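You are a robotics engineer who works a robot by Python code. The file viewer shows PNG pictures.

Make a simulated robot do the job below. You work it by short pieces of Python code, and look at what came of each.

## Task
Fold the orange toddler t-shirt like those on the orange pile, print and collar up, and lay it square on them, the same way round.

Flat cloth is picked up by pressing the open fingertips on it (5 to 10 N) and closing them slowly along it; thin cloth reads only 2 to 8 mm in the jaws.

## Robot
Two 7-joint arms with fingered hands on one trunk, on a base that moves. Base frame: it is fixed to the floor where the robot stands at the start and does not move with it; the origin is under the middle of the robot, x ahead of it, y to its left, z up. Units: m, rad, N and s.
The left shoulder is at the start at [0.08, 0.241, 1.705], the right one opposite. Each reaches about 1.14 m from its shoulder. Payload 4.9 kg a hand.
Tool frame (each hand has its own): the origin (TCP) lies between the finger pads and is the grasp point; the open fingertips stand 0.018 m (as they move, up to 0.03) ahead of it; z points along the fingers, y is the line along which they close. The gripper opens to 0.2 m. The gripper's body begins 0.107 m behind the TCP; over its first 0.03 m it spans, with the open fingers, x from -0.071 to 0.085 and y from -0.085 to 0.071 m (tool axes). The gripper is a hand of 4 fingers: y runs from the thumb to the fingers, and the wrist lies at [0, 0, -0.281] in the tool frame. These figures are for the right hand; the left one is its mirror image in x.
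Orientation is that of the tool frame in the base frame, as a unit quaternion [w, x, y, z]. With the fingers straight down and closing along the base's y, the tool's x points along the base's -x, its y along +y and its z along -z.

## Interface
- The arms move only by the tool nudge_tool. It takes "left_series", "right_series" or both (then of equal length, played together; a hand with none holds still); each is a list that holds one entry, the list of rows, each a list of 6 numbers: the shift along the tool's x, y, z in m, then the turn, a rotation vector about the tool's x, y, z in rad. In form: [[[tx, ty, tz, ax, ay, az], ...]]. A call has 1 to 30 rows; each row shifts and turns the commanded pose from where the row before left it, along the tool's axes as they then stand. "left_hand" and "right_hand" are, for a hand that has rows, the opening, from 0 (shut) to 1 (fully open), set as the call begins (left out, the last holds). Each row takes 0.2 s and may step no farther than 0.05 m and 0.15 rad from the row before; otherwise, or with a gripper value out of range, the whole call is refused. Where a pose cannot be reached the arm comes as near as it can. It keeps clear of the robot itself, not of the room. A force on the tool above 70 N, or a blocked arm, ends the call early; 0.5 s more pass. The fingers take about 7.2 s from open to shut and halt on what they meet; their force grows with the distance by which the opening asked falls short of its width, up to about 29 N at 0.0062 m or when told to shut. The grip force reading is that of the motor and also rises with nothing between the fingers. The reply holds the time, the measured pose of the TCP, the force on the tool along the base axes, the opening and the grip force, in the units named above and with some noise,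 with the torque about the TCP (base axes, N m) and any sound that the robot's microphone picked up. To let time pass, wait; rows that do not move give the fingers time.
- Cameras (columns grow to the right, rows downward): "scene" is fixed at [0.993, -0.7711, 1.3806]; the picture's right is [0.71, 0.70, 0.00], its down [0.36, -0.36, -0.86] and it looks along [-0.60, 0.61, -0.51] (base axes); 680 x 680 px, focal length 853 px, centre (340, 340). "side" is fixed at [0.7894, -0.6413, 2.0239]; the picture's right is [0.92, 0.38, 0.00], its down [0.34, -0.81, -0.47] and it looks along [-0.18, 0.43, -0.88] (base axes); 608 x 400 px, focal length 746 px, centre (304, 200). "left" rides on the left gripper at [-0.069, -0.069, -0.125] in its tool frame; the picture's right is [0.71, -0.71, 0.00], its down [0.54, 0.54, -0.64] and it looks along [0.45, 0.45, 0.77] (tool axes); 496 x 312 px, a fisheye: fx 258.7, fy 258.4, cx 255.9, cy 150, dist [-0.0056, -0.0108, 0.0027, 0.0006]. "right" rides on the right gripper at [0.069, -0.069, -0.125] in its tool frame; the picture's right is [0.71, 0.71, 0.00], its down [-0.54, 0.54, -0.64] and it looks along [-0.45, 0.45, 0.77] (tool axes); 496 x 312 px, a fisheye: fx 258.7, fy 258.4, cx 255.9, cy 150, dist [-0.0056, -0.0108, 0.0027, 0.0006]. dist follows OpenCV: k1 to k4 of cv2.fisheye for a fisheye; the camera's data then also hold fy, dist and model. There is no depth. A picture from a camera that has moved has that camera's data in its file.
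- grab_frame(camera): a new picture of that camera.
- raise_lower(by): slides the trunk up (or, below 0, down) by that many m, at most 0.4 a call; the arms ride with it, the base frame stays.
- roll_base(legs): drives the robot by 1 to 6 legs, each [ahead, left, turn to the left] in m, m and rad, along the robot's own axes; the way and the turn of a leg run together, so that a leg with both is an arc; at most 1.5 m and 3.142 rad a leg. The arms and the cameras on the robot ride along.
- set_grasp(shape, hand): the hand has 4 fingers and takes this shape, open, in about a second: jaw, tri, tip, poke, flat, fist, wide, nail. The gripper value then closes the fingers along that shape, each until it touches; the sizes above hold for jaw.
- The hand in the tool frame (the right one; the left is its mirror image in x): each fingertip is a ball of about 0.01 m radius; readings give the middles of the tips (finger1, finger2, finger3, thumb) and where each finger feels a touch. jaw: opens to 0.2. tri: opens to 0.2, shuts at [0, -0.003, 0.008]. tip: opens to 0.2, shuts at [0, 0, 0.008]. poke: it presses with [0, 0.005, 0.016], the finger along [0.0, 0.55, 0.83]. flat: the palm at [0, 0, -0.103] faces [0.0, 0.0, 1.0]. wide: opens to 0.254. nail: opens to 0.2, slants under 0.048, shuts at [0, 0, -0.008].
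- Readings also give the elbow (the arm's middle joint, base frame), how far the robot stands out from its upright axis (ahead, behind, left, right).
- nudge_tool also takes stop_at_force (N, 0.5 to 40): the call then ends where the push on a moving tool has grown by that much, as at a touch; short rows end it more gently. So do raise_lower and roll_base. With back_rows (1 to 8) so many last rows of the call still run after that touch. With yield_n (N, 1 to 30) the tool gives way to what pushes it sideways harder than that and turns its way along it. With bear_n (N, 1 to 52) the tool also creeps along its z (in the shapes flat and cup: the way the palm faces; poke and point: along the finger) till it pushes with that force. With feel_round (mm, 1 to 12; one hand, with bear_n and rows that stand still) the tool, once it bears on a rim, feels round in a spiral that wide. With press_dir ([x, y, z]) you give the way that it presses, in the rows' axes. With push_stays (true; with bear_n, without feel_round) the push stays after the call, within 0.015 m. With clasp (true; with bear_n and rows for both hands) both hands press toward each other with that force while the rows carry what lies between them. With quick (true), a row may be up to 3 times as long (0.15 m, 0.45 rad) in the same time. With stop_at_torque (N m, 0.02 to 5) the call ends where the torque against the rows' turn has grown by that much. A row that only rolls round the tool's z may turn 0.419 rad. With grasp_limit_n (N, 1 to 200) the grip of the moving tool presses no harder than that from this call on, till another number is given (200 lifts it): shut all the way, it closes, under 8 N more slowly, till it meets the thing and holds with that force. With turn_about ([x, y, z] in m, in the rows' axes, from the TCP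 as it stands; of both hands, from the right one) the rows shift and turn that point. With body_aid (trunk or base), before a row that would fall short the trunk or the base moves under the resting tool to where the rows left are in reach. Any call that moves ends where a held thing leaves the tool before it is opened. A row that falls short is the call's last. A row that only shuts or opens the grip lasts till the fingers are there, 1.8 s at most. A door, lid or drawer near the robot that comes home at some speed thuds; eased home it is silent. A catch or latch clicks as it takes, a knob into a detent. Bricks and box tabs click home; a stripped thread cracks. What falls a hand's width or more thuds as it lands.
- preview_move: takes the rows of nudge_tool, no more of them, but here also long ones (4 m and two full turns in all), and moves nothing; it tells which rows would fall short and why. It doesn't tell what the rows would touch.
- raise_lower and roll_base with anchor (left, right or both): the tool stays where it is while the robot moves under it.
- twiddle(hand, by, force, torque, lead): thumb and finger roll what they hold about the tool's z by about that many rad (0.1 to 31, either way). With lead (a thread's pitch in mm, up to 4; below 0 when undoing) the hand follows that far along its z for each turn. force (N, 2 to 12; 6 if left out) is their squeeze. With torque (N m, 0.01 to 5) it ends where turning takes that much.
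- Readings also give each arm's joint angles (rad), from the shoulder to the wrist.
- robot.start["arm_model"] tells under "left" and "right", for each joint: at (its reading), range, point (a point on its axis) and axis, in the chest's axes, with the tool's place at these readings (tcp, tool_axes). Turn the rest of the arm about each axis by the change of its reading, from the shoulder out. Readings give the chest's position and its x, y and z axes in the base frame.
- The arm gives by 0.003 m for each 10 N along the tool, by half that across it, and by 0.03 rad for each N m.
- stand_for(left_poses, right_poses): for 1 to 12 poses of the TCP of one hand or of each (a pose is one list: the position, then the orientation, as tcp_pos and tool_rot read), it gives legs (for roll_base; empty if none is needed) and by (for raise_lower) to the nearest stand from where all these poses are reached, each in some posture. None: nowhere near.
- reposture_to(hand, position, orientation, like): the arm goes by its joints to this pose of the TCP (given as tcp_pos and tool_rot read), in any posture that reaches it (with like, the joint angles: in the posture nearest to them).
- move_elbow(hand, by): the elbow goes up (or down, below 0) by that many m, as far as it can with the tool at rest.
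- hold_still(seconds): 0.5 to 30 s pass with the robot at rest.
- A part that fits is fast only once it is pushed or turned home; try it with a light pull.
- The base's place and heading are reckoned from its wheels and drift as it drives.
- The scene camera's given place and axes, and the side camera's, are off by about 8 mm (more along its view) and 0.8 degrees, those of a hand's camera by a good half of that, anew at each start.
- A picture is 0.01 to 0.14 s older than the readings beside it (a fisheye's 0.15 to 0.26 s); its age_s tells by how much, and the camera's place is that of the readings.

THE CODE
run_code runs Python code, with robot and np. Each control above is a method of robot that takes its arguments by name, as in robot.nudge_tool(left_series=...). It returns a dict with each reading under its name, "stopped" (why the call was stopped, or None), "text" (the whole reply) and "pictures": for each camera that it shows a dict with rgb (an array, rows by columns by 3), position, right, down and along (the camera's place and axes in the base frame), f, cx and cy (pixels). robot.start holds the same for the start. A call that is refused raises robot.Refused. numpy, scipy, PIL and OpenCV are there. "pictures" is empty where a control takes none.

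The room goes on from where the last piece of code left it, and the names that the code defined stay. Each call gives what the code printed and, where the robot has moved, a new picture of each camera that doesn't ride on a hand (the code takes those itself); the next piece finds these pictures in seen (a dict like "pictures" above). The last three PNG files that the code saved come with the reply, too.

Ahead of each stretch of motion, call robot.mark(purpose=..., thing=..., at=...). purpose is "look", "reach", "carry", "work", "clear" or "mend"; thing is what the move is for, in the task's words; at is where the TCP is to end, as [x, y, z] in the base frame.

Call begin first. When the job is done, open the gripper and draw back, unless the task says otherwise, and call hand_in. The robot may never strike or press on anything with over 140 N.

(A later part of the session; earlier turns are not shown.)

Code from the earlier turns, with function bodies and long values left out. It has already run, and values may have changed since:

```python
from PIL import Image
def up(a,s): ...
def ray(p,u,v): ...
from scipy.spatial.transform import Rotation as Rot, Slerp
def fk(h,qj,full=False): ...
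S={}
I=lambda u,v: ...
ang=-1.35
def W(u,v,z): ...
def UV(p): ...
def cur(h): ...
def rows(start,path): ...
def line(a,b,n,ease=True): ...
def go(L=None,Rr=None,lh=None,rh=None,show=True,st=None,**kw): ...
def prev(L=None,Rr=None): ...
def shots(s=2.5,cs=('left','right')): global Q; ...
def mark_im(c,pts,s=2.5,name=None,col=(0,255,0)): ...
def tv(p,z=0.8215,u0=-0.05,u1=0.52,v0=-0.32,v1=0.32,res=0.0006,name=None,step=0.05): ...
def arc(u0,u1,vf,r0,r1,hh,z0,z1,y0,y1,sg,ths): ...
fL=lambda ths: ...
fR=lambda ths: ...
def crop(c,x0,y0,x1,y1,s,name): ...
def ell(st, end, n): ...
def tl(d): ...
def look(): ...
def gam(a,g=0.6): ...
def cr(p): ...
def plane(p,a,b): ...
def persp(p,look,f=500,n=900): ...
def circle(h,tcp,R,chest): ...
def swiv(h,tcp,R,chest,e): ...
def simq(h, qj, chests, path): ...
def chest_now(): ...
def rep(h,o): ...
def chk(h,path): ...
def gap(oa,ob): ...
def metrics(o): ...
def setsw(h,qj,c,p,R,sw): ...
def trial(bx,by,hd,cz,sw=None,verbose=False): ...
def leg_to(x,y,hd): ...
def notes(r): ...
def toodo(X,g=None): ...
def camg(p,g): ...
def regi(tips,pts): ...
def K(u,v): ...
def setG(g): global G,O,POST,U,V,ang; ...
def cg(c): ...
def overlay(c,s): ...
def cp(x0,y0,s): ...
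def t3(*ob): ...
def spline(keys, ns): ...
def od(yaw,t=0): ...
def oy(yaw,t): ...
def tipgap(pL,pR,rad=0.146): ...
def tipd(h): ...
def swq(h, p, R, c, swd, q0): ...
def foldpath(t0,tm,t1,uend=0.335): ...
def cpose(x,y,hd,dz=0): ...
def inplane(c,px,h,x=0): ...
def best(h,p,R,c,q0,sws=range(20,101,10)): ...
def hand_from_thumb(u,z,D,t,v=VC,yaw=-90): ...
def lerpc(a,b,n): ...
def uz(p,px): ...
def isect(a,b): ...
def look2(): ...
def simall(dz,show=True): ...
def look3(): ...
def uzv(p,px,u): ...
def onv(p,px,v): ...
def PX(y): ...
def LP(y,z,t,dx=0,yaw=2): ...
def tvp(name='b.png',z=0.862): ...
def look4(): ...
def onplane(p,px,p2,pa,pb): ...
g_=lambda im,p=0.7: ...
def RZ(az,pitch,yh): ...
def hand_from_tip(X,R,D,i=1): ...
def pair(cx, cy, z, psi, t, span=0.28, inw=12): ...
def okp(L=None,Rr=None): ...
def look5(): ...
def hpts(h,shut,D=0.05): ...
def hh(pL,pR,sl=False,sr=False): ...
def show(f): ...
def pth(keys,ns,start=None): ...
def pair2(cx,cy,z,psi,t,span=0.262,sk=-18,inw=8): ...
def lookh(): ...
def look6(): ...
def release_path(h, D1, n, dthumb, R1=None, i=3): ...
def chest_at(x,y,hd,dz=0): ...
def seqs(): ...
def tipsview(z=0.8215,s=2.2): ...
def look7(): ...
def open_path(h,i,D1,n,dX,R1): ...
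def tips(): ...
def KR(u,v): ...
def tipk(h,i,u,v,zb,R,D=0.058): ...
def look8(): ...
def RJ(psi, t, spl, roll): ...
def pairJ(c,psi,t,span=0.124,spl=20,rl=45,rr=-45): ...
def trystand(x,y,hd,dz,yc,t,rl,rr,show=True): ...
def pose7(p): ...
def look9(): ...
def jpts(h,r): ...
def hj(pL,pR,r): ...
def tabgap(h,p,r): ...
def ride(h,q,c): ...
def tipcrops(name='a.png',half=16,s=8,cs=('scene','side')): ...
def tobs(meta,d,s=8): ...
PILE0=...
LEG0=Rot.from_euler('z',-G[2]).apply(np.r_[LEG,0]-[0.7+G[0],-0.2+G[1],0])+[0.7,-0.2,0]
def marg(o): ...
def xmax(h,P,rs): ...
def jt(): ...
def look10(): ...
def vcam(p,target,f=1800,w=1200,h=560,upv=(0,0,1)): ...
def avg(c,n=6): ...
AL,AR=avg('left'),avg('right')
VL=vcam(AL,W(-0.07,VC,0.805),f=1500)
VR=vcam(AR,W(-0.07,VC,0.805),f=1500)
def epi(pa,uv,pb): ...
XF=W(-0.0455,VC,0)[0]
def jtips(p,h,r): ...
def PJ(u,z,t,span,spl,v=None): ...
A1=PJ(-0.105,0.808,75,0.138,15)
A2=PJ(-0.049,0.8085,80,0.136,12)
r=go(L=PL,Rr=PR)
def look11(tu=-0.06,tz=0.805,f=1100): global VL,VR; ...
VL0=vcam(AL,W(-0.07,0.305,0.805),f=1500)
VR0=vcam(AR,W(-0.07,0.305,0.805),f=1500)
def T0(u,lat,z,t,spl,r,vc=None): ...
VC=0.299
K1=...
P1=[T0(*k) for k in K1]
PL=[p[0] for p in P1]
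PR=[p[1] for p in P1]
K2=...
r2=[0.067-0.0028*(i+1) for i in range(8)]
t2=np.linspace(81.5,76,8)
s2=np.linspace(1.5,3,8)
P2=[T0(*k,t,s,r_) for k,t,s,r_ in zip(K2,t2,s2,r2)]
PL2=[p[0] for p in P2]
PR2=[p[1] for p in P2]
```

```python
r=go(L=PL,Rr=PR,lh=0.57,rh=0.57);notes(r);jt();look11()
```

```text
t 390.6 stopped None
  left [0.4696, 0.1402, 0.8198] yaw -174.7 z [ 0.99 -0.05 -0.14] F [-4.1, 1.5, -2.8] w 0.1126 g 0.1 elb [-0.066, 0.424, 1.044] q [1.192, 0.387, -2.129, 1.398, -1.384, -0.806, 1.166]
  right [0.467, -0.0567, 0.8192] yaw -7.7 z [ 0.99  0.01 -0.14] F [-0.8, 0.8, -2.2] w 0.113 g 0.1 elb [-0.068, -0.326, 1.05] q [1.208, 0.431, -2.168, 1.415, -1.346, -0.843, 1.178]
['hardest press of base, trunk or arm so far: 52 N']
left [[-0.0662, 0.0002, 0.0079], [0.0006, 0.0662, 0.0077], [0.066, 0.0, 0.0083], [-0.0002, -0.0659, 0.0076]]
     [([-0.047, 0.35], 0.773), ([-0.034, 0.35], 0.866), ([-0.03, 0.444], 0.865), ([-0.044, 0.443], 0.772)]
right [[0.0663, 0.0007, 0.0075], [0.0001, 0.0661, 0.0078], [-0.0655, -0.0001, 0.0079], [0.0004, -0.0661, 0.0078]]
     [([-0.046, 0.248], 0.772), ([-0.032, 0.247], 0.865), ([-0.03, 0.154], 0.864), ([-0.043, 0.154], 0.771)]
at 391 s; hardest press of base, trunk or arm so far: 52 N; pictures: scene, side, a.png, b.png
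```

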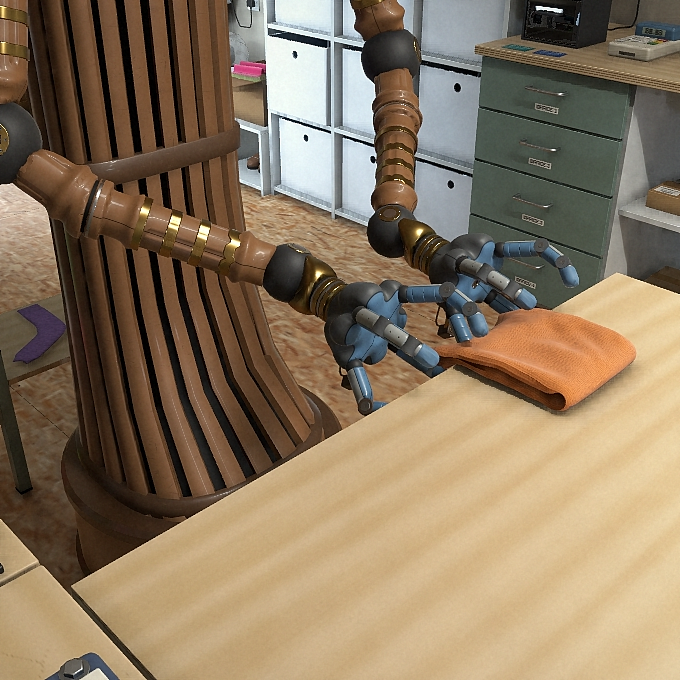

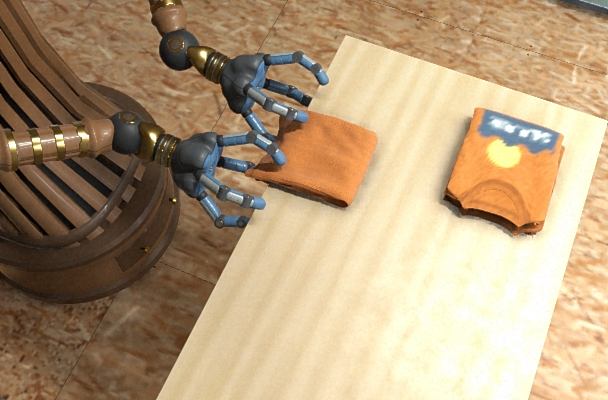

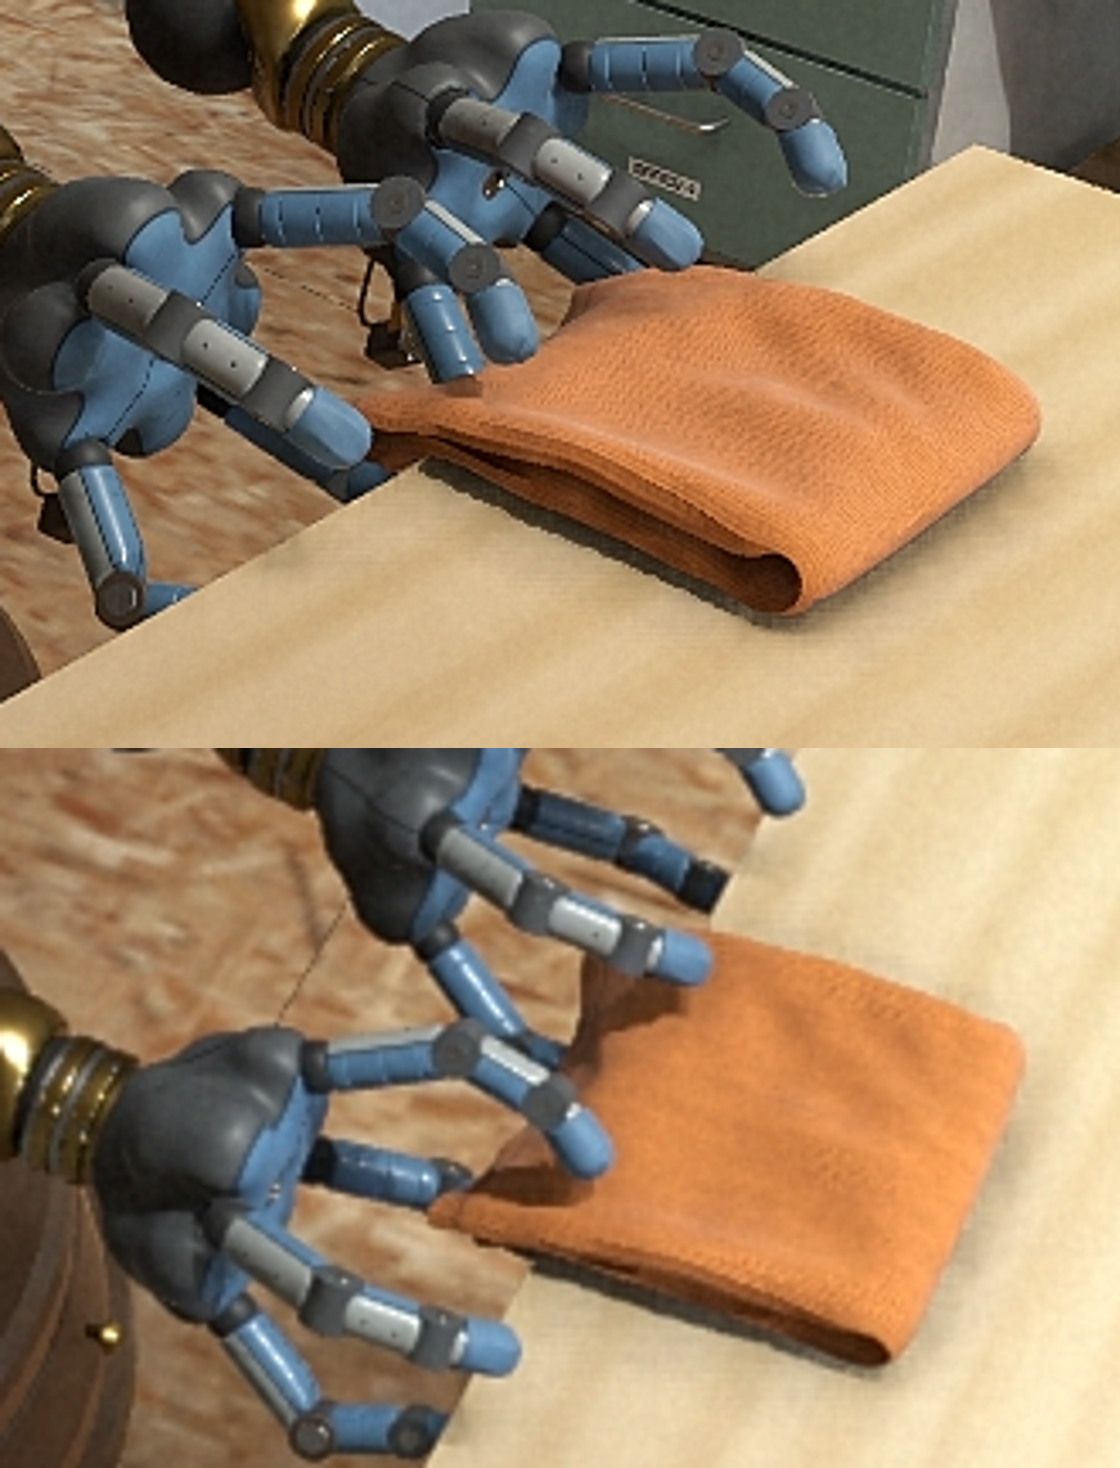

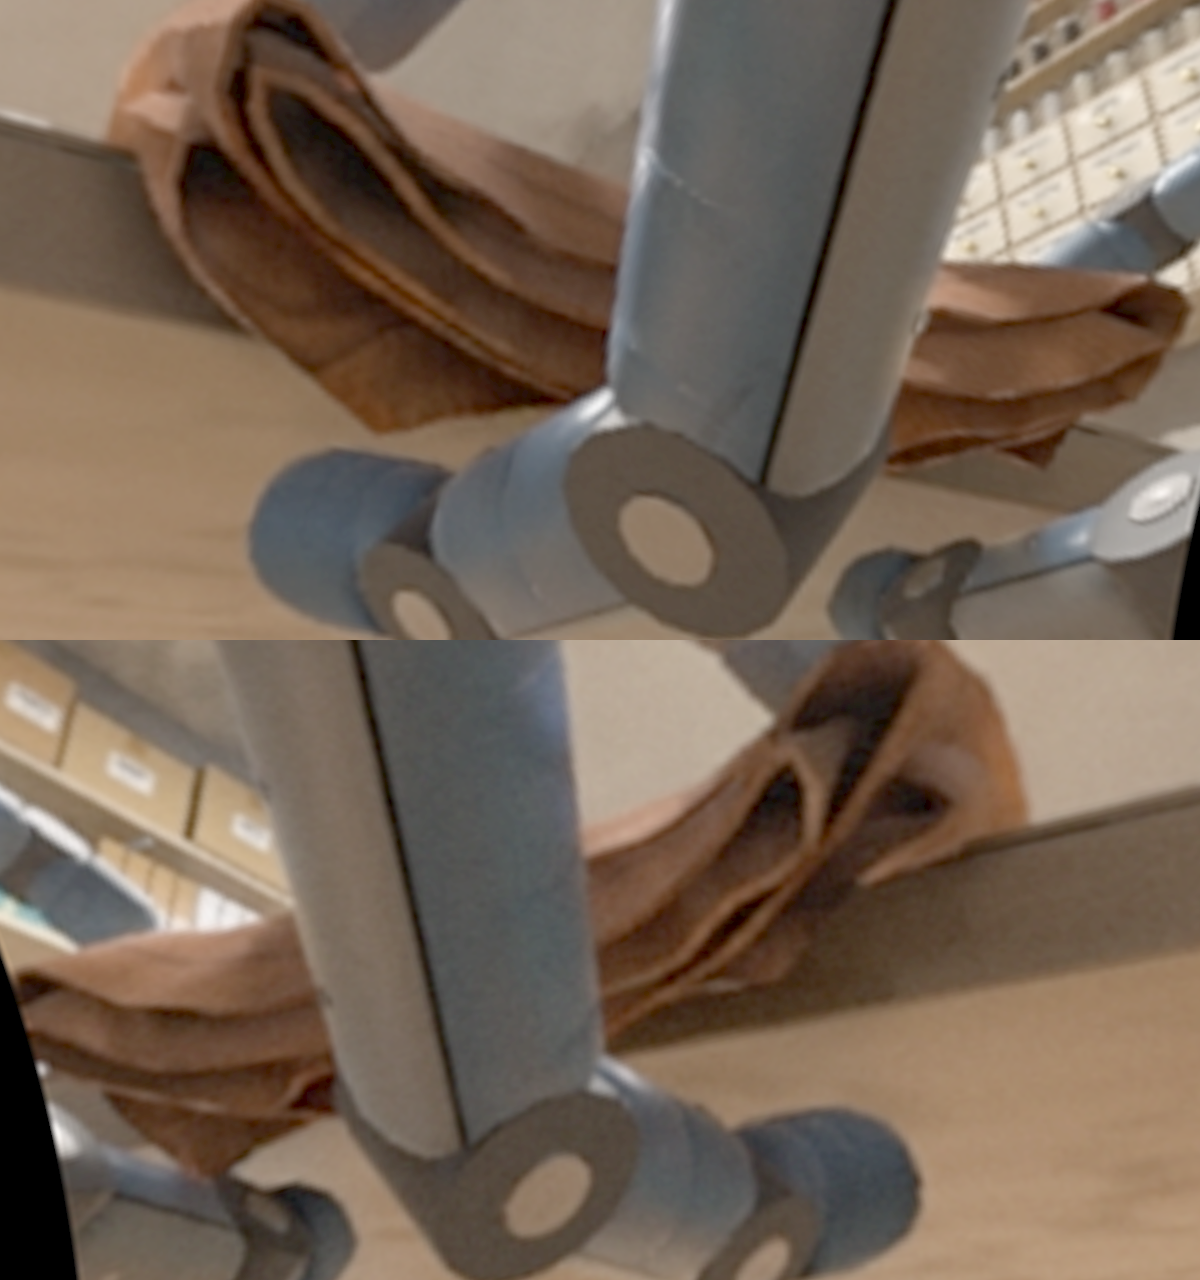

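```python
K2=[(-0.049,0.051,0.779),(-0.055,0.051,0.786),(-0.0615,0.051,0.793),(-0.064,0.051,0.801),(-0.0625,0.051,0.810),(-0.061,0.051,0.819),(-0.0595,0.051,0.827),(-0.055,0.050,0.833)]
P2=[T0(*k,t,s,r_) for k,t,s,r_ in zip(K2,t2,s2,r2)];PL2=[p[0] for p in P2];PR2=[p[1] for p in P2]
r=go(L=PL2,Rr=PR2,lh=0.35,rh=0.35);notes(r);jt();look11(tz=0.84)
```

```text
t 392.1 stopped stopped in row 5 (right hand): the held thing left the tool; the commanded pose is now the measured one
  left [0.4544, 0.1311, 0.8467] yaw -172.0 z [ 0.98 -0.06 -0.2 ] F [-1.4, -0.1, -3.8] w 0.0685 g 0.0 elb [-0.078, 0.441, 1.047] q [1.285, 0.417, -2.218, 1.557, -1.204, -0.815, 0.969]
  right [0.4508, -0.0463, 0.847] yaw -9.7 z [ 0.98  0.03 -0.19] F [-1.5, 1.5, -0.7] w 0.0704 g 0.2 elb [-0.08, -0.345, 1.055] q [1.295, 0.464, -2.25, 1.574, -1.19, -0.848, 1.005]
['hardest press of base, trunk or arm so far: 52 N', 'stopped in row 5 (right hand): the held thing left the tool; the commanded pose is now the measured one']
left [[-0.0411, 0.0, 0.0073], [0.0003, 0.0405, 0.0071], [0.0398, 0.0001, 0.0072], [0.0005, -0.0433, 0.0068]]
     [([-0.061, 0.358], 0.817), ([-0.05, 0.359], 0.874), ([-0.048, 0.415], 0.873), ([-0.06, 0.418], 0.815)]
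right [[0.0447, 0.0001, 0.0073], [0.0002, 0.045, 0.0076], [-0.0443, -0.0003, 0.0085], [-0.0002, -0.0443, 0.0082]]
     [([-0.062, 0.242], 0.815), ([-0.05, 0.242], 0.877), ([-0.046, 0.179], 0.876), ([-0.059, 0.179], 0.814)]
at 393 s; hardest press of base, trunk or arm so far: 52 N; pictures: scene, side, a.png, b.png
```

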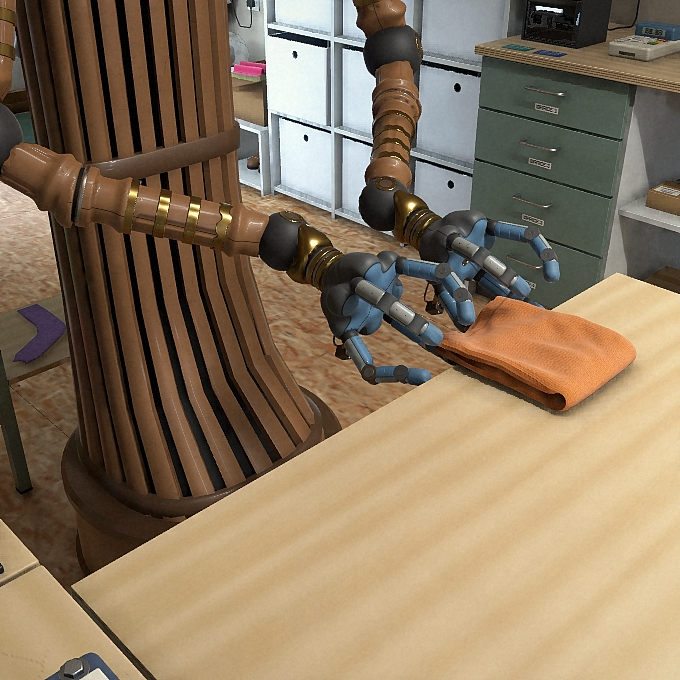

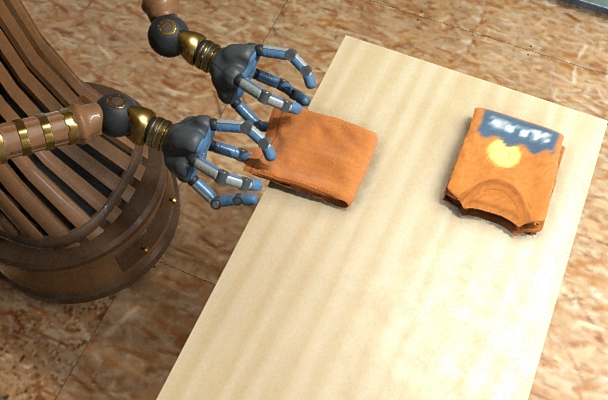

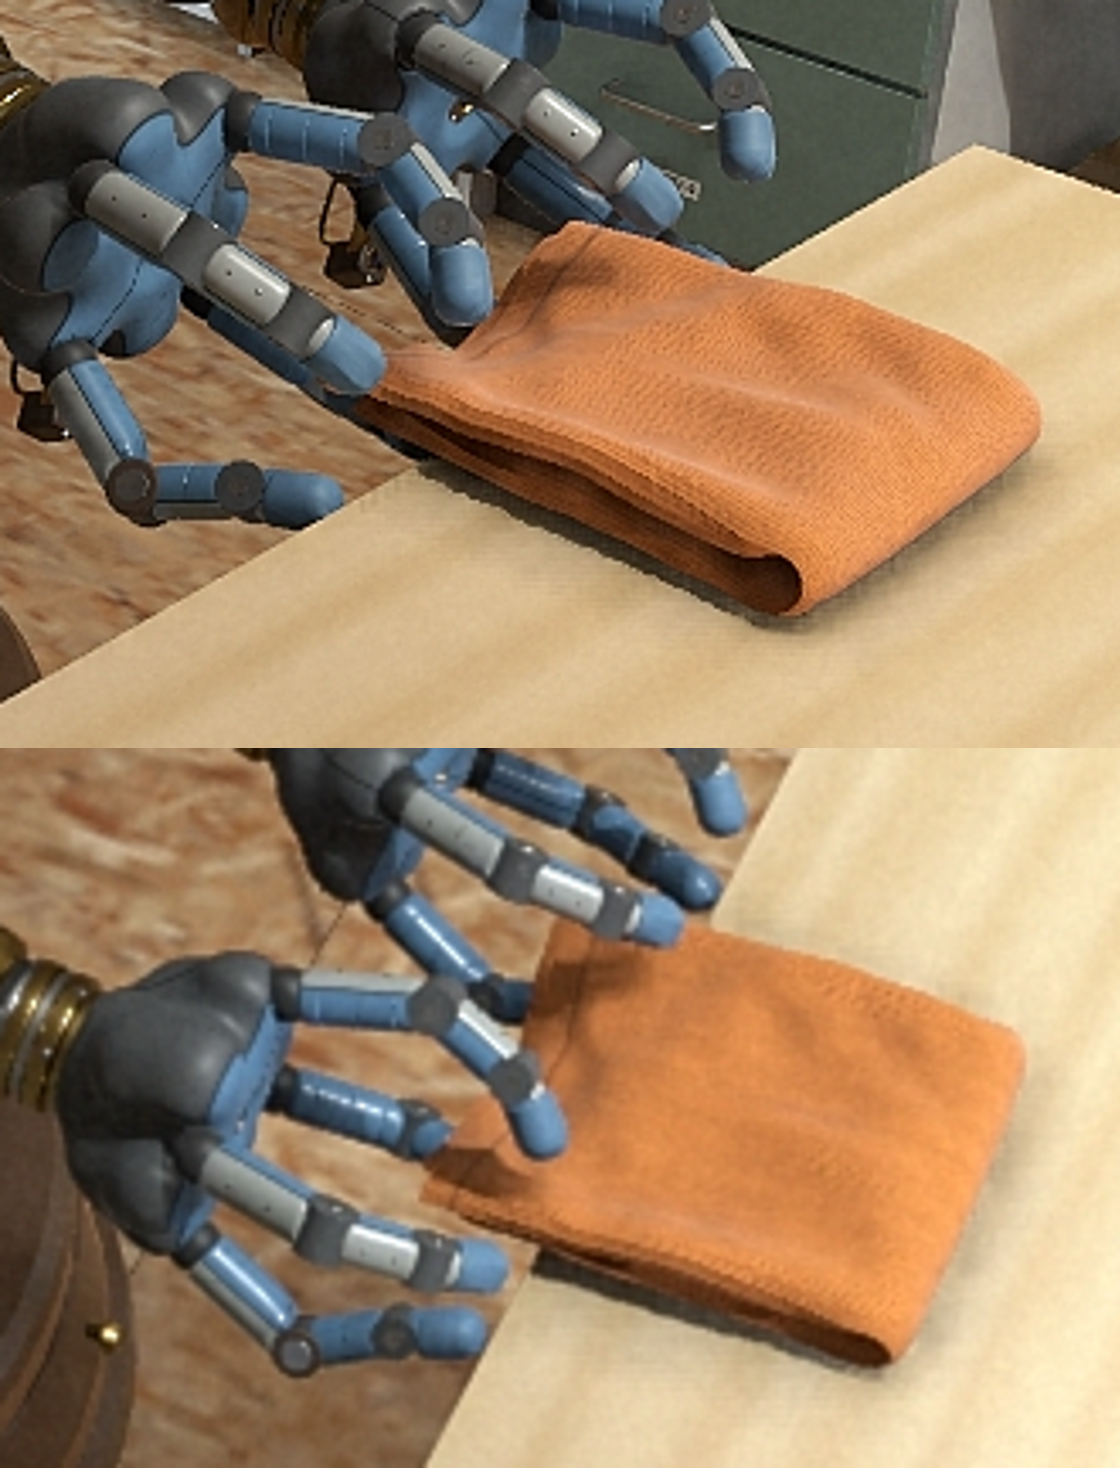

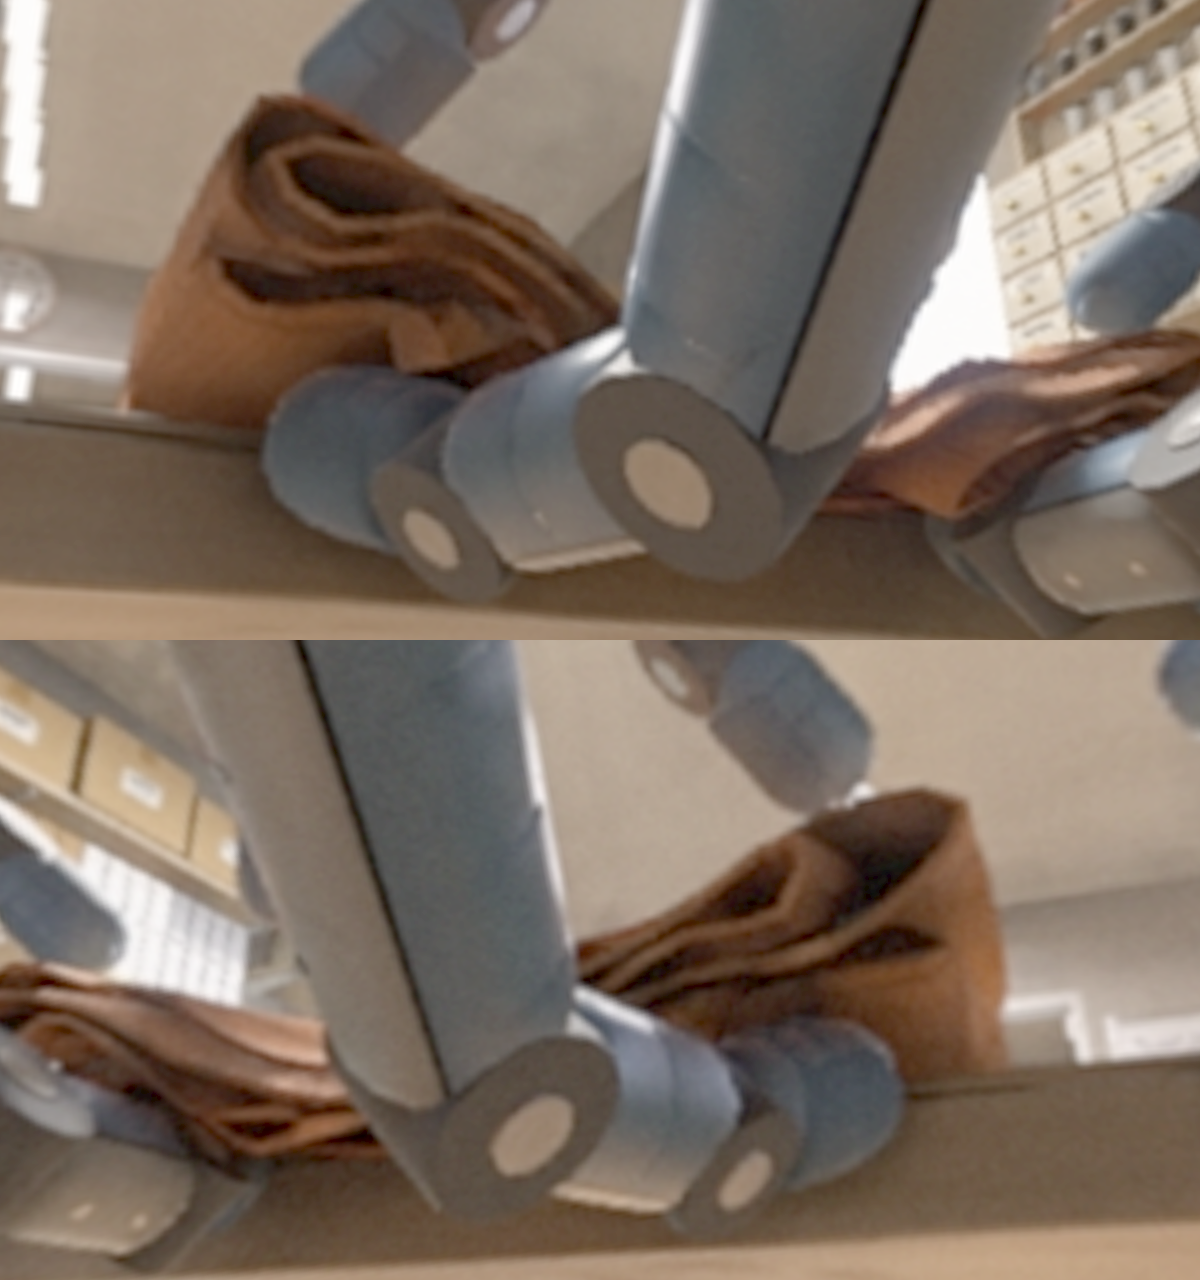

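```python
PL_={k:toodo(v) for k,v in PILE0.items()};LEG=toodo(LEG0)[:2];print({k:v.round(4).tolist() for k,v in PL_.items()},LEG)
def simall(stand,dz,spl,tend=-52,span=0.132,verbose=False):
    c0_=chest_now();c1=chest_at(*stand,dz=dz)
    g0=pairJ(W(-0.045,VC,0.85),90,72,span=span,spl=spl);up1=pairJ(W(0.08,VC,1.07),90,5,span=span,spl=spl)
    res=[]
    for k,h in enumerate(('left','right')):
        o1=simq(h,S[h+'_joint angles'],c0_,line(cur(h),g0[k],6)+line(g0[k],up1[k],14))
        hang=pairJ([0.86,0.21,1.09],1,0,span=span,spl=spl);end=pairJ([0.867,0.07,0.885],1,tend,span=span,spl=spl);out=pairJ([0.87,0.0,0.89],1,tend,span=span+0.02,spl=spl)
        # base drives with the pair anchored, then the pair turns
        o2=simq(h,o1[-1][0],lerpc(c0_,c1,12),[up1[k]]*12)
        mids=[pairJ(W(0.08,VC,1.07)*(1-a)+np.array([0.86,0.21,1.09])*a,90-89*a,5-5*a,span=span,spl=spl)[k] for a in np.linspace(0,1,16)[1:]]
        o3=simq(h,o2[-1][0],c1,mids);o4=simq(h,o3[-1][0],c1,line(hang[k],end[k],12)+line(end[k],out[k],4))
        res.append((round(marg(o1),2),round(marg(o2),2),round(marg(o3),2),round(marg(o4),2),round(max(x[5] for x in o3+o4),3)))
        if verbose:
            for o in(o1,o2,o3,o4): rep(h,o)
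    return res
for spl in(8,14,20):
    for stand in[(0.16,0.15,-37),(0.14,0.10,-25),(0.15,0.2,-45)]:
        print(spl,stand,simall(stand,-0.06,spl))
simall((0.16,0.15,-37),-0.06,12,verbose=True)
```

```text
{'Fn': [0.7765, 0.2438, 0.857], 'Ff': [0.9443, 0.2454, 0.857], 'Cn': [0.8177, 0.025, 0.857], 'Cf': [0.9187, 0.0308, 0.857]} [0.50027728 0.28560386]
8 (0.16, 0.15, -37) [(0.37, -0.16, -0.11, -0.38, np.float64(0.05)), (0.33, 0.27, 0.19, 0.28, np.float64(0.0))]
8 (0.14, 0.1, -25) [(0.37, -0.11, -0.06, -0.73, np.float64(0.125)), (0.33, 0.23, 0.15, 0.25, np.float64(0.0))]
8 (0.15, 0.2, -45) [(0.37, -0.18, -0.12, -0.07, np.float64(0.087)), (0.33, 0.32, 0.25, 0.33, np.float64(0.0))]
14 (0.16, 0.15, -37) [(0.36, -0.16, -0.11, -0.22, np.float64(0.047)), (0.33, 0.47, 0.48, 0.52, np.float64(0.0))]
14 (0.14, 0.1, -25) [(0.36, -0.06, 0.0, -33.56, np.float64(1.427)), (0.33, 0.39, 0.41, 0.49, np.float64(0.0))]
14 (0.15, 0.2, -45) [(0.36, -0.15, -0.1, -1.68, np.float64(0.339)), (0.33, 0.6, 0.54, 0.58, np.float64(0.0))]
20 (0.16, 0.15, -37) [(0.36, -0.17, -0.11, -0.3, np.float64(0.15)), (0.32, 0.37, 0.34, 0.49, np.float64(0.0))]
20 (0.14, 0.1, -25) [(0.36, -0.07, 0.0, -0.87, np.float64(0.452)), (0.32, 0.31, 0.31, 0.51, np.float64(0.0))]
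20 (0.15, 0.2, -45) [(0.36, -0.17, -0.11, -0.34, np.float64(0.463)), (0.32, 0.44, 0.35, 0.44, np.float64(0.0))]
left end q [ 0.41  1.25 -1.37  1.23  1.29 -1.44 -0.03] elbow [0.253 0.431 1.334] post 0.799 min y 0.431 min z 1.048 |j6| 1.44 j4 1.23..1.81 j1 0.41..1.27 j3 2.20 j7 0.95 err 0.000
left end q [ 1.52  0.99 -1.89  2.71  0.9  -1.79  0.98] elbow [0.638 0.55  1.209] post 0.809 min y 0.431 min z 1.209 |j6| 1.79 j4 1.23..2.71 j1 0.41..1.52 j3 1.89 j7 0.98 err 0.000
left end q [ 1.33  1.4  -1.61  1.71  1.57 -1.66 -1.32] elbow [0.738 0.542 1.386] post 0.827 min y 0.542 min z 1.232 |j6| 1.71 j4 1.71..2.67 j1 1.33..1.62 j3 1.85 j7 1.32 err 0.000
left end q [ 0.07  1.15 -1.87  0.21  1.35 -1.89 -1.41] elbow [0.687 0.043 1.272] post 0.679 min y 0.043 min z 1.252 |j6| 1.97 j4 0.13..1.69 j1 0.07..1.29 j3 1.95 j7 1.49 err 0.071
right end q [ 0.48  1.3  -1.46  1.27  1.37 -1.38 -0.02] elbow [ 0.243 -0.344  1.354] post 0.330 min y -0.425 min z 1.058 |j6| 1.38 j4 1.27..1.84 j1 0.48..1.29 j3 2.24 j7 0.99 err 0.000
right end q [ 0.38  1.23 -1.63  2.1   1.27 -1.46  0.29] elbow [ 0.335 -0.427  1.317] post 0.225 min y -0.427 min z 1.317 |j6| 1.46 j4 1.27..2.10 j1 0.38..0.48 j3 1.63 j7 0.29 err 0.000
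right end q [-0.45  1.23 -1.32  1.35  1.   -1.62  1.84] elbow [ 0.505 -0.133  1.327] post 0.230 min y -0.416 min z 1.303 |j6| 1.62 j4 1.35..2.08 j1 -0.45..0.34 j3 1.62 j7 1.84 err 0.000
right end q [ 0.11  0.71 -1.12  1.09  1.54 -1.16  0.82] elbow [ 0.329 -0.271  1.139] post 0.370 min y -0.271 min z 1.136 |j6| 1.58 j4 1.09..1.45 j1 -0.41..0.11 j3 1.32 j7 1.83 err 0.000
at 393 s; hardest press of base, trunk or arm so far: 52 N; pictures: none, as the robot has not moved
```

```python
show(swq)
def shoulder(h,c): 
    t,T,pts,ax=fk(h,np.array(S[h+'_joint angles']),True);return Rot.from_euler('z',c[1],degrees=True).apply(pts[1])+c[0]
t_,T_,pts_,ax_=fk('left',np.array(S['left_joint angles']),True)
L1=np.linalg.norm(pts_[3]-pts_[1]);L2=np.linalg.norm(pts_[5]-pts_[3]);print(L1,L2,np.linalg.norm(pts_[5]-pts_[1]),S['left_joint angles'][3],shoulder('left',chest_now()))
for st in[(0.16,0.15,-37),(0.21,0.10,-37),(0.25,0.05,-30),(0.25,0.05,-45),(0.21,0.10,-50),(0.27,0.0,-20),(0.27,0.0,-35)]:
  for dz in(-0.06,-0.16):
    c=chest_at(*st,dz=dz);row=[]
    for pose in[pairJ([0.86,0.21,1.09],1,0,span=0.132,spl=12),pairJ([0.867,0.07,0.885],1,-52,span=0.132,spl=12),pairJ([0.87,0.01,0.89],1,-52,span=0.15,spl=12)]:
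        row.append([round(float(np.linalg.norm(pose[k][0]+pose[k][1].apply([0,0,-0.281])-shoulder(h,c))),2) for k,h in enumerate(('left','right'))])
    print(st,dz,'leg %.2f'%np.linalg.norm(np.array(st[:2])-LEG),row)
```

```text
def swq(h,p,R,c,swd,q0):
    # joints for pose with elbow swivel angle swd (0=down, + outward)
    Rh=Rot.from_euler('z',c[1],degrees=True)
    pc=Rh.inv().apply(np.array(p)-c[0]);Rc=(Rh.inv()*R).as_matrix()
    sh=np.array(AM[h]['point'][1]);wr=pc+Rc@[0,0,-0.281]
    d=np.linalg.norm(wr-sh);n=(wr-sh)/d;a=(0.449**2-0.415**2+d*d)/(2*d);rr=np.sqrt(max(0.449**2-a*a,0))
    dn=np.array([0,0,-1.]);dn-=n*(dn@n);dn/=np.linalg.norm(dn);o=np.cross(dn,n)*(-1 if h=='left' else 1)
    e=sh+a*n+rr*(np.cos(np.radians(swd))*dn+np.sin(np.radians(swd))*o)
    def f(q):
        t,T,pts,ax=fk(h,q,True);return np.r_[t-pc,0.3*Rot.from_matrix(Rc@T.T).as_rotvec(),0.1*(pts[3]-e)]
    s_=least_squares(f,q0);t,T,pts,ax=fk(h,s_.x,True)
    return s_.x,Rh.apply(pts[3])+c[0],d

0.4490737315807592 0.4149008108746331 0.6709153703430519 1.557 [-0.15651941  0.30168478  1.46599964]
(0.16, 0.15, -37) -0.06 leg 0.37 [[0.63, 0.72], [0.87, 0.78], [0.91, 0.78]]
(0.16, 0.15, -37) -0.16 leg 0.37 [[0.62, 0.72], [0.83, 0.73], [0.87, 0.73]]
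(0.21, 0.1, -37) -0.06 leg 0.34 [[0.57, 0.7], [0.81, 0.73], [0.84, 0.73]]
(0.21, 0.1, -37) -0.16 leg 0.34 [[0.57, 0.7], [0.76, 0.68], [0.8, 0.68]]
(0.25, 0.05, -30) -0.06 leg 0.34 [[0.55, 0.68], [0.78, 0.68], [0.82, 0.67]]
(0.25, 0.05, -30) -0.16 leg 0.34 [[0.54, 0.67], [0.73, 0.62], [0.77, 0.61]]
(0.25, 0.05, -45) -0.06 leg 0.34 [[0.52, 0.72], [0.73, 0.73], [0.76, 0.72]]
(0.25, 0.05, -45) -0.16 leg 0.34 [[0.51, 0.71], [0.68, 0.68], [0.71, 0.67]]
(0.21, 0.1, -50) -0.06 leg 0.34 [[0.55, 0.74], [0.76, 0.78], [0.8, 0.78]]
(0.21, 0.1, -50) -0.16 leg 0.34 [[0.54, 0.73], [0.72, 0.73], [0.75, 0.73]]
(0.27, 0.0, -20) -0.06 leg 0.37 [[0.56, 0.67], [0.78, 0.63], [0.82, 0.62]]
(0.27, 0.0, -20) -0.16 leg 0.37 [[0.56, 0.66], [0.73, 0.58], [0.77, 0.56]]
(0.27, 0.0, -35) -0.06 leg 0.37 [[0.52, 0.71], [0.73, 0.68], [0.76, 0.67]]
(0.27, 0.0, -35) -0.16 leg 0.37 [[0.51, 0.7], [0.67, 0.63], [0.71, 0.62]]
at 393 s; hardest press of base, trunk or arm so far: 52 N; pictures: none, as the robot has not moved
```

```python
def pJ(c,psi,t,span=0.132,sl=8,sr=8):
    e=np.array([np.cos(np.radians(psi+ang)),np.sin(np.radians(psi+ang)),0]);c=np.array(c,float)
    RL_,RR_=RJ(psi,t,-sl,45),RJ(psi,t,sr,-45)
    return (c+e*span/2-RL_.apply([0,0,0.008]),RL_),(c-e*span/2-RR_.apply([0,0,0.008]),RR_)
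def seq(keys,ns,**kw):
    # keys: (x,y,z,psi,t)
    from scipy.interpolate import PchipInterpolator
    ts=np.r_[0,np.cumsum(ns)].astype(float);f=PchipInterpolator(ts,np.array(keys,float));P=[pJ(v[:3],v[3],v[4],**kw) for v in f(np.arange(1,ts[-1]+.5))]
    return [p[0] for p in P],[p[1] for p in P]
def simF(stand,dz,sl,sr,psi1=65,dx=0.22,tend=-52,verbose=False):
    c0_=chest_now();bx,by,bh=S['robot x, y, heading'];cm=chest_at(bx+dx,by,np.degrees(bh),dz=-0.06);c1=chest_at(*stand,dz=dz);kw=dict(sl=sl,sr=sr)
    g0=(0.47,0.044,0.85,90,72);k1=(0.53,0.05,0.97,88,35);k2=(0.60,0.12,1.09,psi1,8);k3=(0.60+dx,0.12,1.09,psi1,8);hang=(0.86,0.22,1.08,1,0);end=(0.867,0.07,0.885,1,tend);out=(0.87,0.01,0.89,1,tend)
    A=seq([g0,k1,k2],[8,10],**kw);B=seq([k3,hang],[14],**kw);C=seq([hang,end,out],[12,4],**kw);res=[]
    for k,h in enumerate(('left','right')):
        o1=simq(h,S[h+'_joint angles'],c0_,line(cur(h),pJ(g0[:3],90,72,**kw)[k],6)+A[k])
        o2=simq(h,o1[-1][0],lerpc(cm,c1,12),[pJ(k3[:3],k3[3],k3[4],**kw)[k]]*12)
        o3=simq(h,o2[-1][0],c1,B[k]);o4=simq(h,o3[-1][0],c1,C[k])
        res.append([round(marg(o),2) for o in(o1,o2,o3,o4)]+[round(float(max(x[5] for x in o1+o2+o3+o4)),3)])
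        if verbose:
            for o in(o1,o2,o3,o4): rep(h,o)
    return res
for sl,sr in((8,8),(2,16)):
    for stand in[(0.25,0.05,-45),(0.22,0.08,-45),(0.24,0.04,-35),(0.22,0.05,-55),(0.20,0.02,-45)]:
        for dz in(-0.06,-0.14): print(sl,sr,stand,dz,simF(stand,dz,sl,sr))
```

```text
8 8 (0.25, 0.05, -45) -0.06 [[0.37, -0.32, -0.3, -0.13, 0.0], [0.31, 0.26, 0.18, 0.29, 0.0]]
8 8 (0.25, 0.05, -45) -0.14 [[0.37, -0.18, -0.17, -0.27, 0.0], [0.31, 0.17, 0.09, 0.2, 0.0]]
8 8 (0.22, 0.08, -45) -0.06 [[0.37, -0.19, -0.17, -0.08, 0.0], [0.31, 0.29, 0.21, 0.32, 0.0]]
8 8 (0.22, 0.08, -45) -0.14 [[0.37, -0.06, -0.06, -0.22, 0.0], [0.31, 0.2, 0.12, 0.22, 0.0]]
8 8 (0.24, 0.04, -35) -0.06 [[0.37, -0.01, 0.0, -0.07, 0.0], [0.31, 0.22, 0.14, 0.26, 0.0]]
8 8 (0.24, 0.04, -35) -0.14 [[0.37, 0.04, 0.01, -0.21, 0.0], [0.31, 0.12, 0.05, 0.16, 0.0]]
8 8 (0.22, 0.05, -55) -0.06 [[0.37, -0.56, -0.54, -0.2, 0.0], [0.31, 0.31, 0.28, 0.4, 0.0]]
8 8 (0.22, 0.05, -55) -0.14 [[0.37, -0.42, -0.41, -0.29, 0.0], [0.31, 0.26, 0.19, 0.3, 0.0]]
8 8 (0.2, 0.02, -45) -0.06 [[0.37, -0.28, -0.26, -0.09, 0.0], [0.31, 0.31, 0.28, 0.4, 0.0]]
8 8 (0.2, 0.02, -45) -0.14 [[0.37, -0.17, -0.16, -0.22, 0.0], [0.31, 0.24, 0.18, 0.3, 0.0]]
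2 16 (0.25, 0.05, -45) -0.06 [[0.33, -0.31, -0.29, -0.29, 0.0], [0.33, 0.67, 0.43, 0.54, 0.0]]
2 16 (0.25, 0.05, -45) -0.14 [[0.33, -0.45, -0.43, -0.43, 0.0], [0.33, 0.59, 0.38, 0.5, 0.0]]
2 16 (0.22, 0.08, -45) -0.06 [[0.33, -0.27, -0.26, -0.23, 0.0], [0.33, 0.69, 0.46, 0.58, 0.0]]
2 16 (0.22, 0.08, -45) -0.14 [[0.33, -0.41, -0.39, -0.37, 0.0], [0.33, 0.61, 0.41, 0.52, 0.0]]
2 16 (0.24, 0.04, -35) -0.06 [[0.33, -0.25, -0.23, -0.22, 0.0], [0.33, 0.64, 0.39, 0.51, 0.0]]
2 16 (0.24, 0.04, -35) -0.14 [[0.33, -0.38, -0.36, -0.35, 0.0], [0.33, 0.57, 0.35, 0.46, 0.0]]
2 16 (0.22, 0.05, -55) -0.06 [[0.33, -0.41, -0.4, -0.29, 0.0], [0.33, 0.7, 0.52, 0.63, 0.0]]
2 16 (0.22, 0.05, -55) -0.14 [[0.33, -0.45, -0.44, -0.44, 0.0], [0.33, 0.63, 0.46, 0.57, 0.0]]
2 16 (0.2, 0.02, -45) -0.06 [[0.33, -0.24, -0.23, -0.22, 0.0], [0.33, 0.7, 0.52, 0.63, 0.0]]
2 16 (0.2, 0.02, -45) -0.14 [[0.33, -0.37, -0.36, -0.36, 0.0], [0.33, 0.62, 0.46, 0.56, 0.0]]
at 393 s; hardest press of base, trunk or arm so far: 52 N; pictures: none, as the robot has not moved
```

```python
simF((0.22,0.08,-38),-0.06,8,8,verbose=True)
for sl,sr in((14,8),(20,8),(20,14),(26,8)):
    for stand in[(0.25,0.05,-35),(0.22,0.08,-38),(0.24,0.04,-28),(0.21,0.09,-45)]:
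        print(sl,sr,stand,simF(stand,-0.06,sl,sr,psi1=50,dx=0.25))
```

```text
left end q [ 0.42  1.25 -1.26  1.1   1.26 -1.53 -0.63] elbow [0.252 0.438 1.339] post 0.797 min y 0.438 min z 1.047 |j6| 1.53 j4 1.10..1.83 j1 0.42..1.27 j3 2.20 j7 0.94 err 0.000
left end q [ 1.84  0.93 -1.51  2.35  1.16 -1.86 -0.19] elbow [0.61  0.538 1.199] post 0.950 min y 0.441 min z 1.199 |j6| 1.86 j4 1.12..2.35 j1 0.43..1.84 j3 1.51 j7 0.63 err 0.000
left end q [ 1.62  1.18 -1.52  1.98  1.35 -1.85 -1.35] elbow [0.707 0.537 1.298] post 0.961 min y 0.537 min z 1.207 |j6| 1.85 j4 1.98..2.32 j1 1.62..1.83 j3 1.52 j7 1.35 err 0.000
left end q [ 0.5   1.08 -1.77  0.94  1.11 -2.05 -1.07] elbow [0.813 0.119 1.249] post 0.684 min y 0.119 min z 1.244 |j6| 2.06 j4 0.94..1.95 j1 0.50..1.53 j3 1.85 j7 1.27 err 0.000
right end q [ 0.26  1.09 -1.12  1.37  0.88 -1.69  0.54] elbow [ 0.241 -0.252  1.277] post 0.389 min y -0.383 min z 1.056 |j6| 1.69 j4 1.37..1.85 j1 0.26..1.29 j3 2.24 j7 0.99 err 0.000
right end q [-0.23  1.05 -1.24  1.67  0.92 -1.76  0.69] elbow [ 0.512 -0.286  1.257] post 0.353 min y -0.286 min z 1.257 |j6| 1.76 j4 1.38..1.67 j1 -0.23..0.26 j3 1.24 j7 0.69 err 0.000
right end q [-0.69  1.04 -1.    1.32  0.75 -1.83  1.82] elbow [ 0.533 -0.114  1.258] post 0.364 min y -0.276 min z 1.249 |j6| 1.84 j4 1.32..1.66 j1 -0.69..-0.26 j3 1.23 j7 1.82 err 0.000
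right end q [-0.08  0.5  -0.79  1.25  1.23 -1.33  0.92] elbow [ 0.353 -0.266  1.088] post 0.372 min y -0.266 min z 1.085 |j6| 1.73 j4 1.25..1.48 j1 -0.60..-0.08 j3 0.99 j7 1.78 err 0.000
14 8 (0.25, 0.05, -35) [[0.36, 0.11, 0.12, 0.09, 0.0], [0.24, 0.16, 0.11, 0.23, 0.0]]
14 8 (0.22, 0.08, -38) [[0.36, 0.12, 0.14, 0.1, 0.0], [0.24, 0.21, 0.15, 0.27, 0.0]]
14 8 (0.24, 0.04, -28) [[0.36, 0.3, 0.31, 0.1, 0.0], [0.24, 0.13, 0.08, 0.21, 0.0]]
14 8 (0.21, 0.09, -45) [[0.36, -0.04, -0.03, 0.1, 0.0], [0.24, 0.23, 0.21, 0.32, 0.0]]
20 8 (0.25, 0.05, -35) [[0.36, 0.22, 0.23, 0.18, 0.0], [0.24, 0.16, 0.11, 0.23, 0.0]]
20 8 (0.22, 0.08, -38) [[0.36, 0.23, 0.24, 0.18, 0.0], [0.24, 0.21, 0.15, 0.27, 0.0]]
20 8 (0.24, 0.04, -28) [[0.36, 0.38, 0.39, 0.17, 0.0], [0.24, 0.13, 0.08, 0.21, 0.0]]
20 8 (0.21, 0.09, -45) [[0.36, 0.08, 0.09, 0.18, 0.0], [0.24, 0.23, 0.21, 0.32, 0.0]]
20 14 (0.25, 0.05, -35) [[0.36, 0.22, 0.23, 0.18, 0.0], [0.33, 0.43, 0.28, 0.4, 0.0]]
20 14 (0.22, 0.08, -38) [[0.36, 0.23, 0.24, 0.18, 0.0], [0.33, 0.47, 0.33, 0.44, 0.0]]
20 14 (0.24, 0.04, -28) [[0.36, 0.38, 0.39, 0.17, 0.0], [0.33, 0.4, 0.26, 0.37, 0.0]]
20 14 (0.21, 0.09, -45) [[0.36, 0.08, 0.09, 0.18, 0.0], [0.33, 0.49, 0.38, 0.49, 0.0]]
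26 8 (0.25, 0.05, -35) [[-0.67, -0.7, -0.82, -1.08, 0.0], [0.24, 0.16, 0.11, 0.23, 0.0]]
26 8 (0.22, 0.08, -38) [[-0.67, -0.71, -0.82, -1.08, 0.0], [0.24, 0.21, 0.15, 0.27, 0.0]]
26 8 (0.24, 0.04, -28) [[-0.67, -0.68, -0.79, -1.06, 0.001], [0.24, 0.13, 0.08, 0.21, 0.0]]
26 8 (0.21, 0.09, -45) [[-0.67, -0.74, -0.86, -1.11, 0.0], [0.24, 0.23, 0.21, 0.32, 0.0]]
at 393 s; hardest press of base, trunk or arm so far: 52 N; pictures: none, as the robot has not moved
```

```python
VC=0.300
K3=[(-0.061,0.0575,0.824,78,2,0.0415),(-0.060,0.057,0.831,77.5,3,0.039),(-0.058,0.056,0.836,77,5,0.0365),(-0.055,0.055,0.839,76,8,0.0345),(-0.053,0.054,0.840,75,11,0.034),(-0.052,0.053,0.840,74,14,0.034)]
P3=[T0(*k) for k in K3];PL=[p[0] for p in P3];PR=[p[1] for p in P3];XF=W(-0.0455,0.40,0)[0]
print(hj(PL,PR,[k[5] for k in K3]),[tabgap('left',p,k[5]) for p,k in zip(PL,K3)]);okp(L=PL,Rr=PR)
r=go(L=PL,Rr=PR,lh=0.24,rh=0.24);notes(r);jt();look11(tz=0.85)
```

```text
[0.034, 0.034, 0.038, 0.043, 0.047, 0.052] [0.0042, 0.0066, 0.0084, 0.0092, 0.0092, 0.0066]
t 394.3 stopped None
  left [0.4687, 0.1207, 0.8636] yaw -178.4 z [ 0.93 -0.26 -0.27] F [-2.2, 2.6, -2.7] w 0.0464 g 0.0 elb [-0.054, 0.489, 1.072] q [1.246, 0.548, -2.176, 1.646, -0.983, -0.609, 0.881]
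  right [0.4652, -0.0349, 0.8641] yaw -4.1 z [ 0.94  0.22 -0.27] F [-1.9, 1.5, -1.1] w 0.0486 g 0.0 elb [-0.057, -0.391, 1.081] q [1.258, 0.592, -2.208, 1.665, -0.976, -0.649, 0.922]
['hardest press of base, trunk or arm so far: 52 N']
left [[-0.0335, 0.0003, 0.0084], [0.0002, 0.033, 0.007], [0.033, 0.0, 0.0081], [0.0, -0.0333, 0.0083]]
     [([-0.051, 0.352], 0.84), ([-0.039, 0.353], 0.886), ([-0.028, 0.398], 0.882), ([-0.04, 0.398], 0.837)]
right [[0.0341, 0.0005, 0.0075], [0.0, 0.0325, 0.0078], [-0.0328, 0.0006, 0.008], [-0.0001, -0.0334, 0.0082]]
     [([-0.053, 0.247], 0.841), ([-0.039, 0.246], 0.886), ([-0.029, 0.202], 0.883), ([-0.041, 0.201], 0.838)]
at 395 s; hardest press of base, trunk or arm so far: 52 N; pictures: scene, side, a.png, b.png
```

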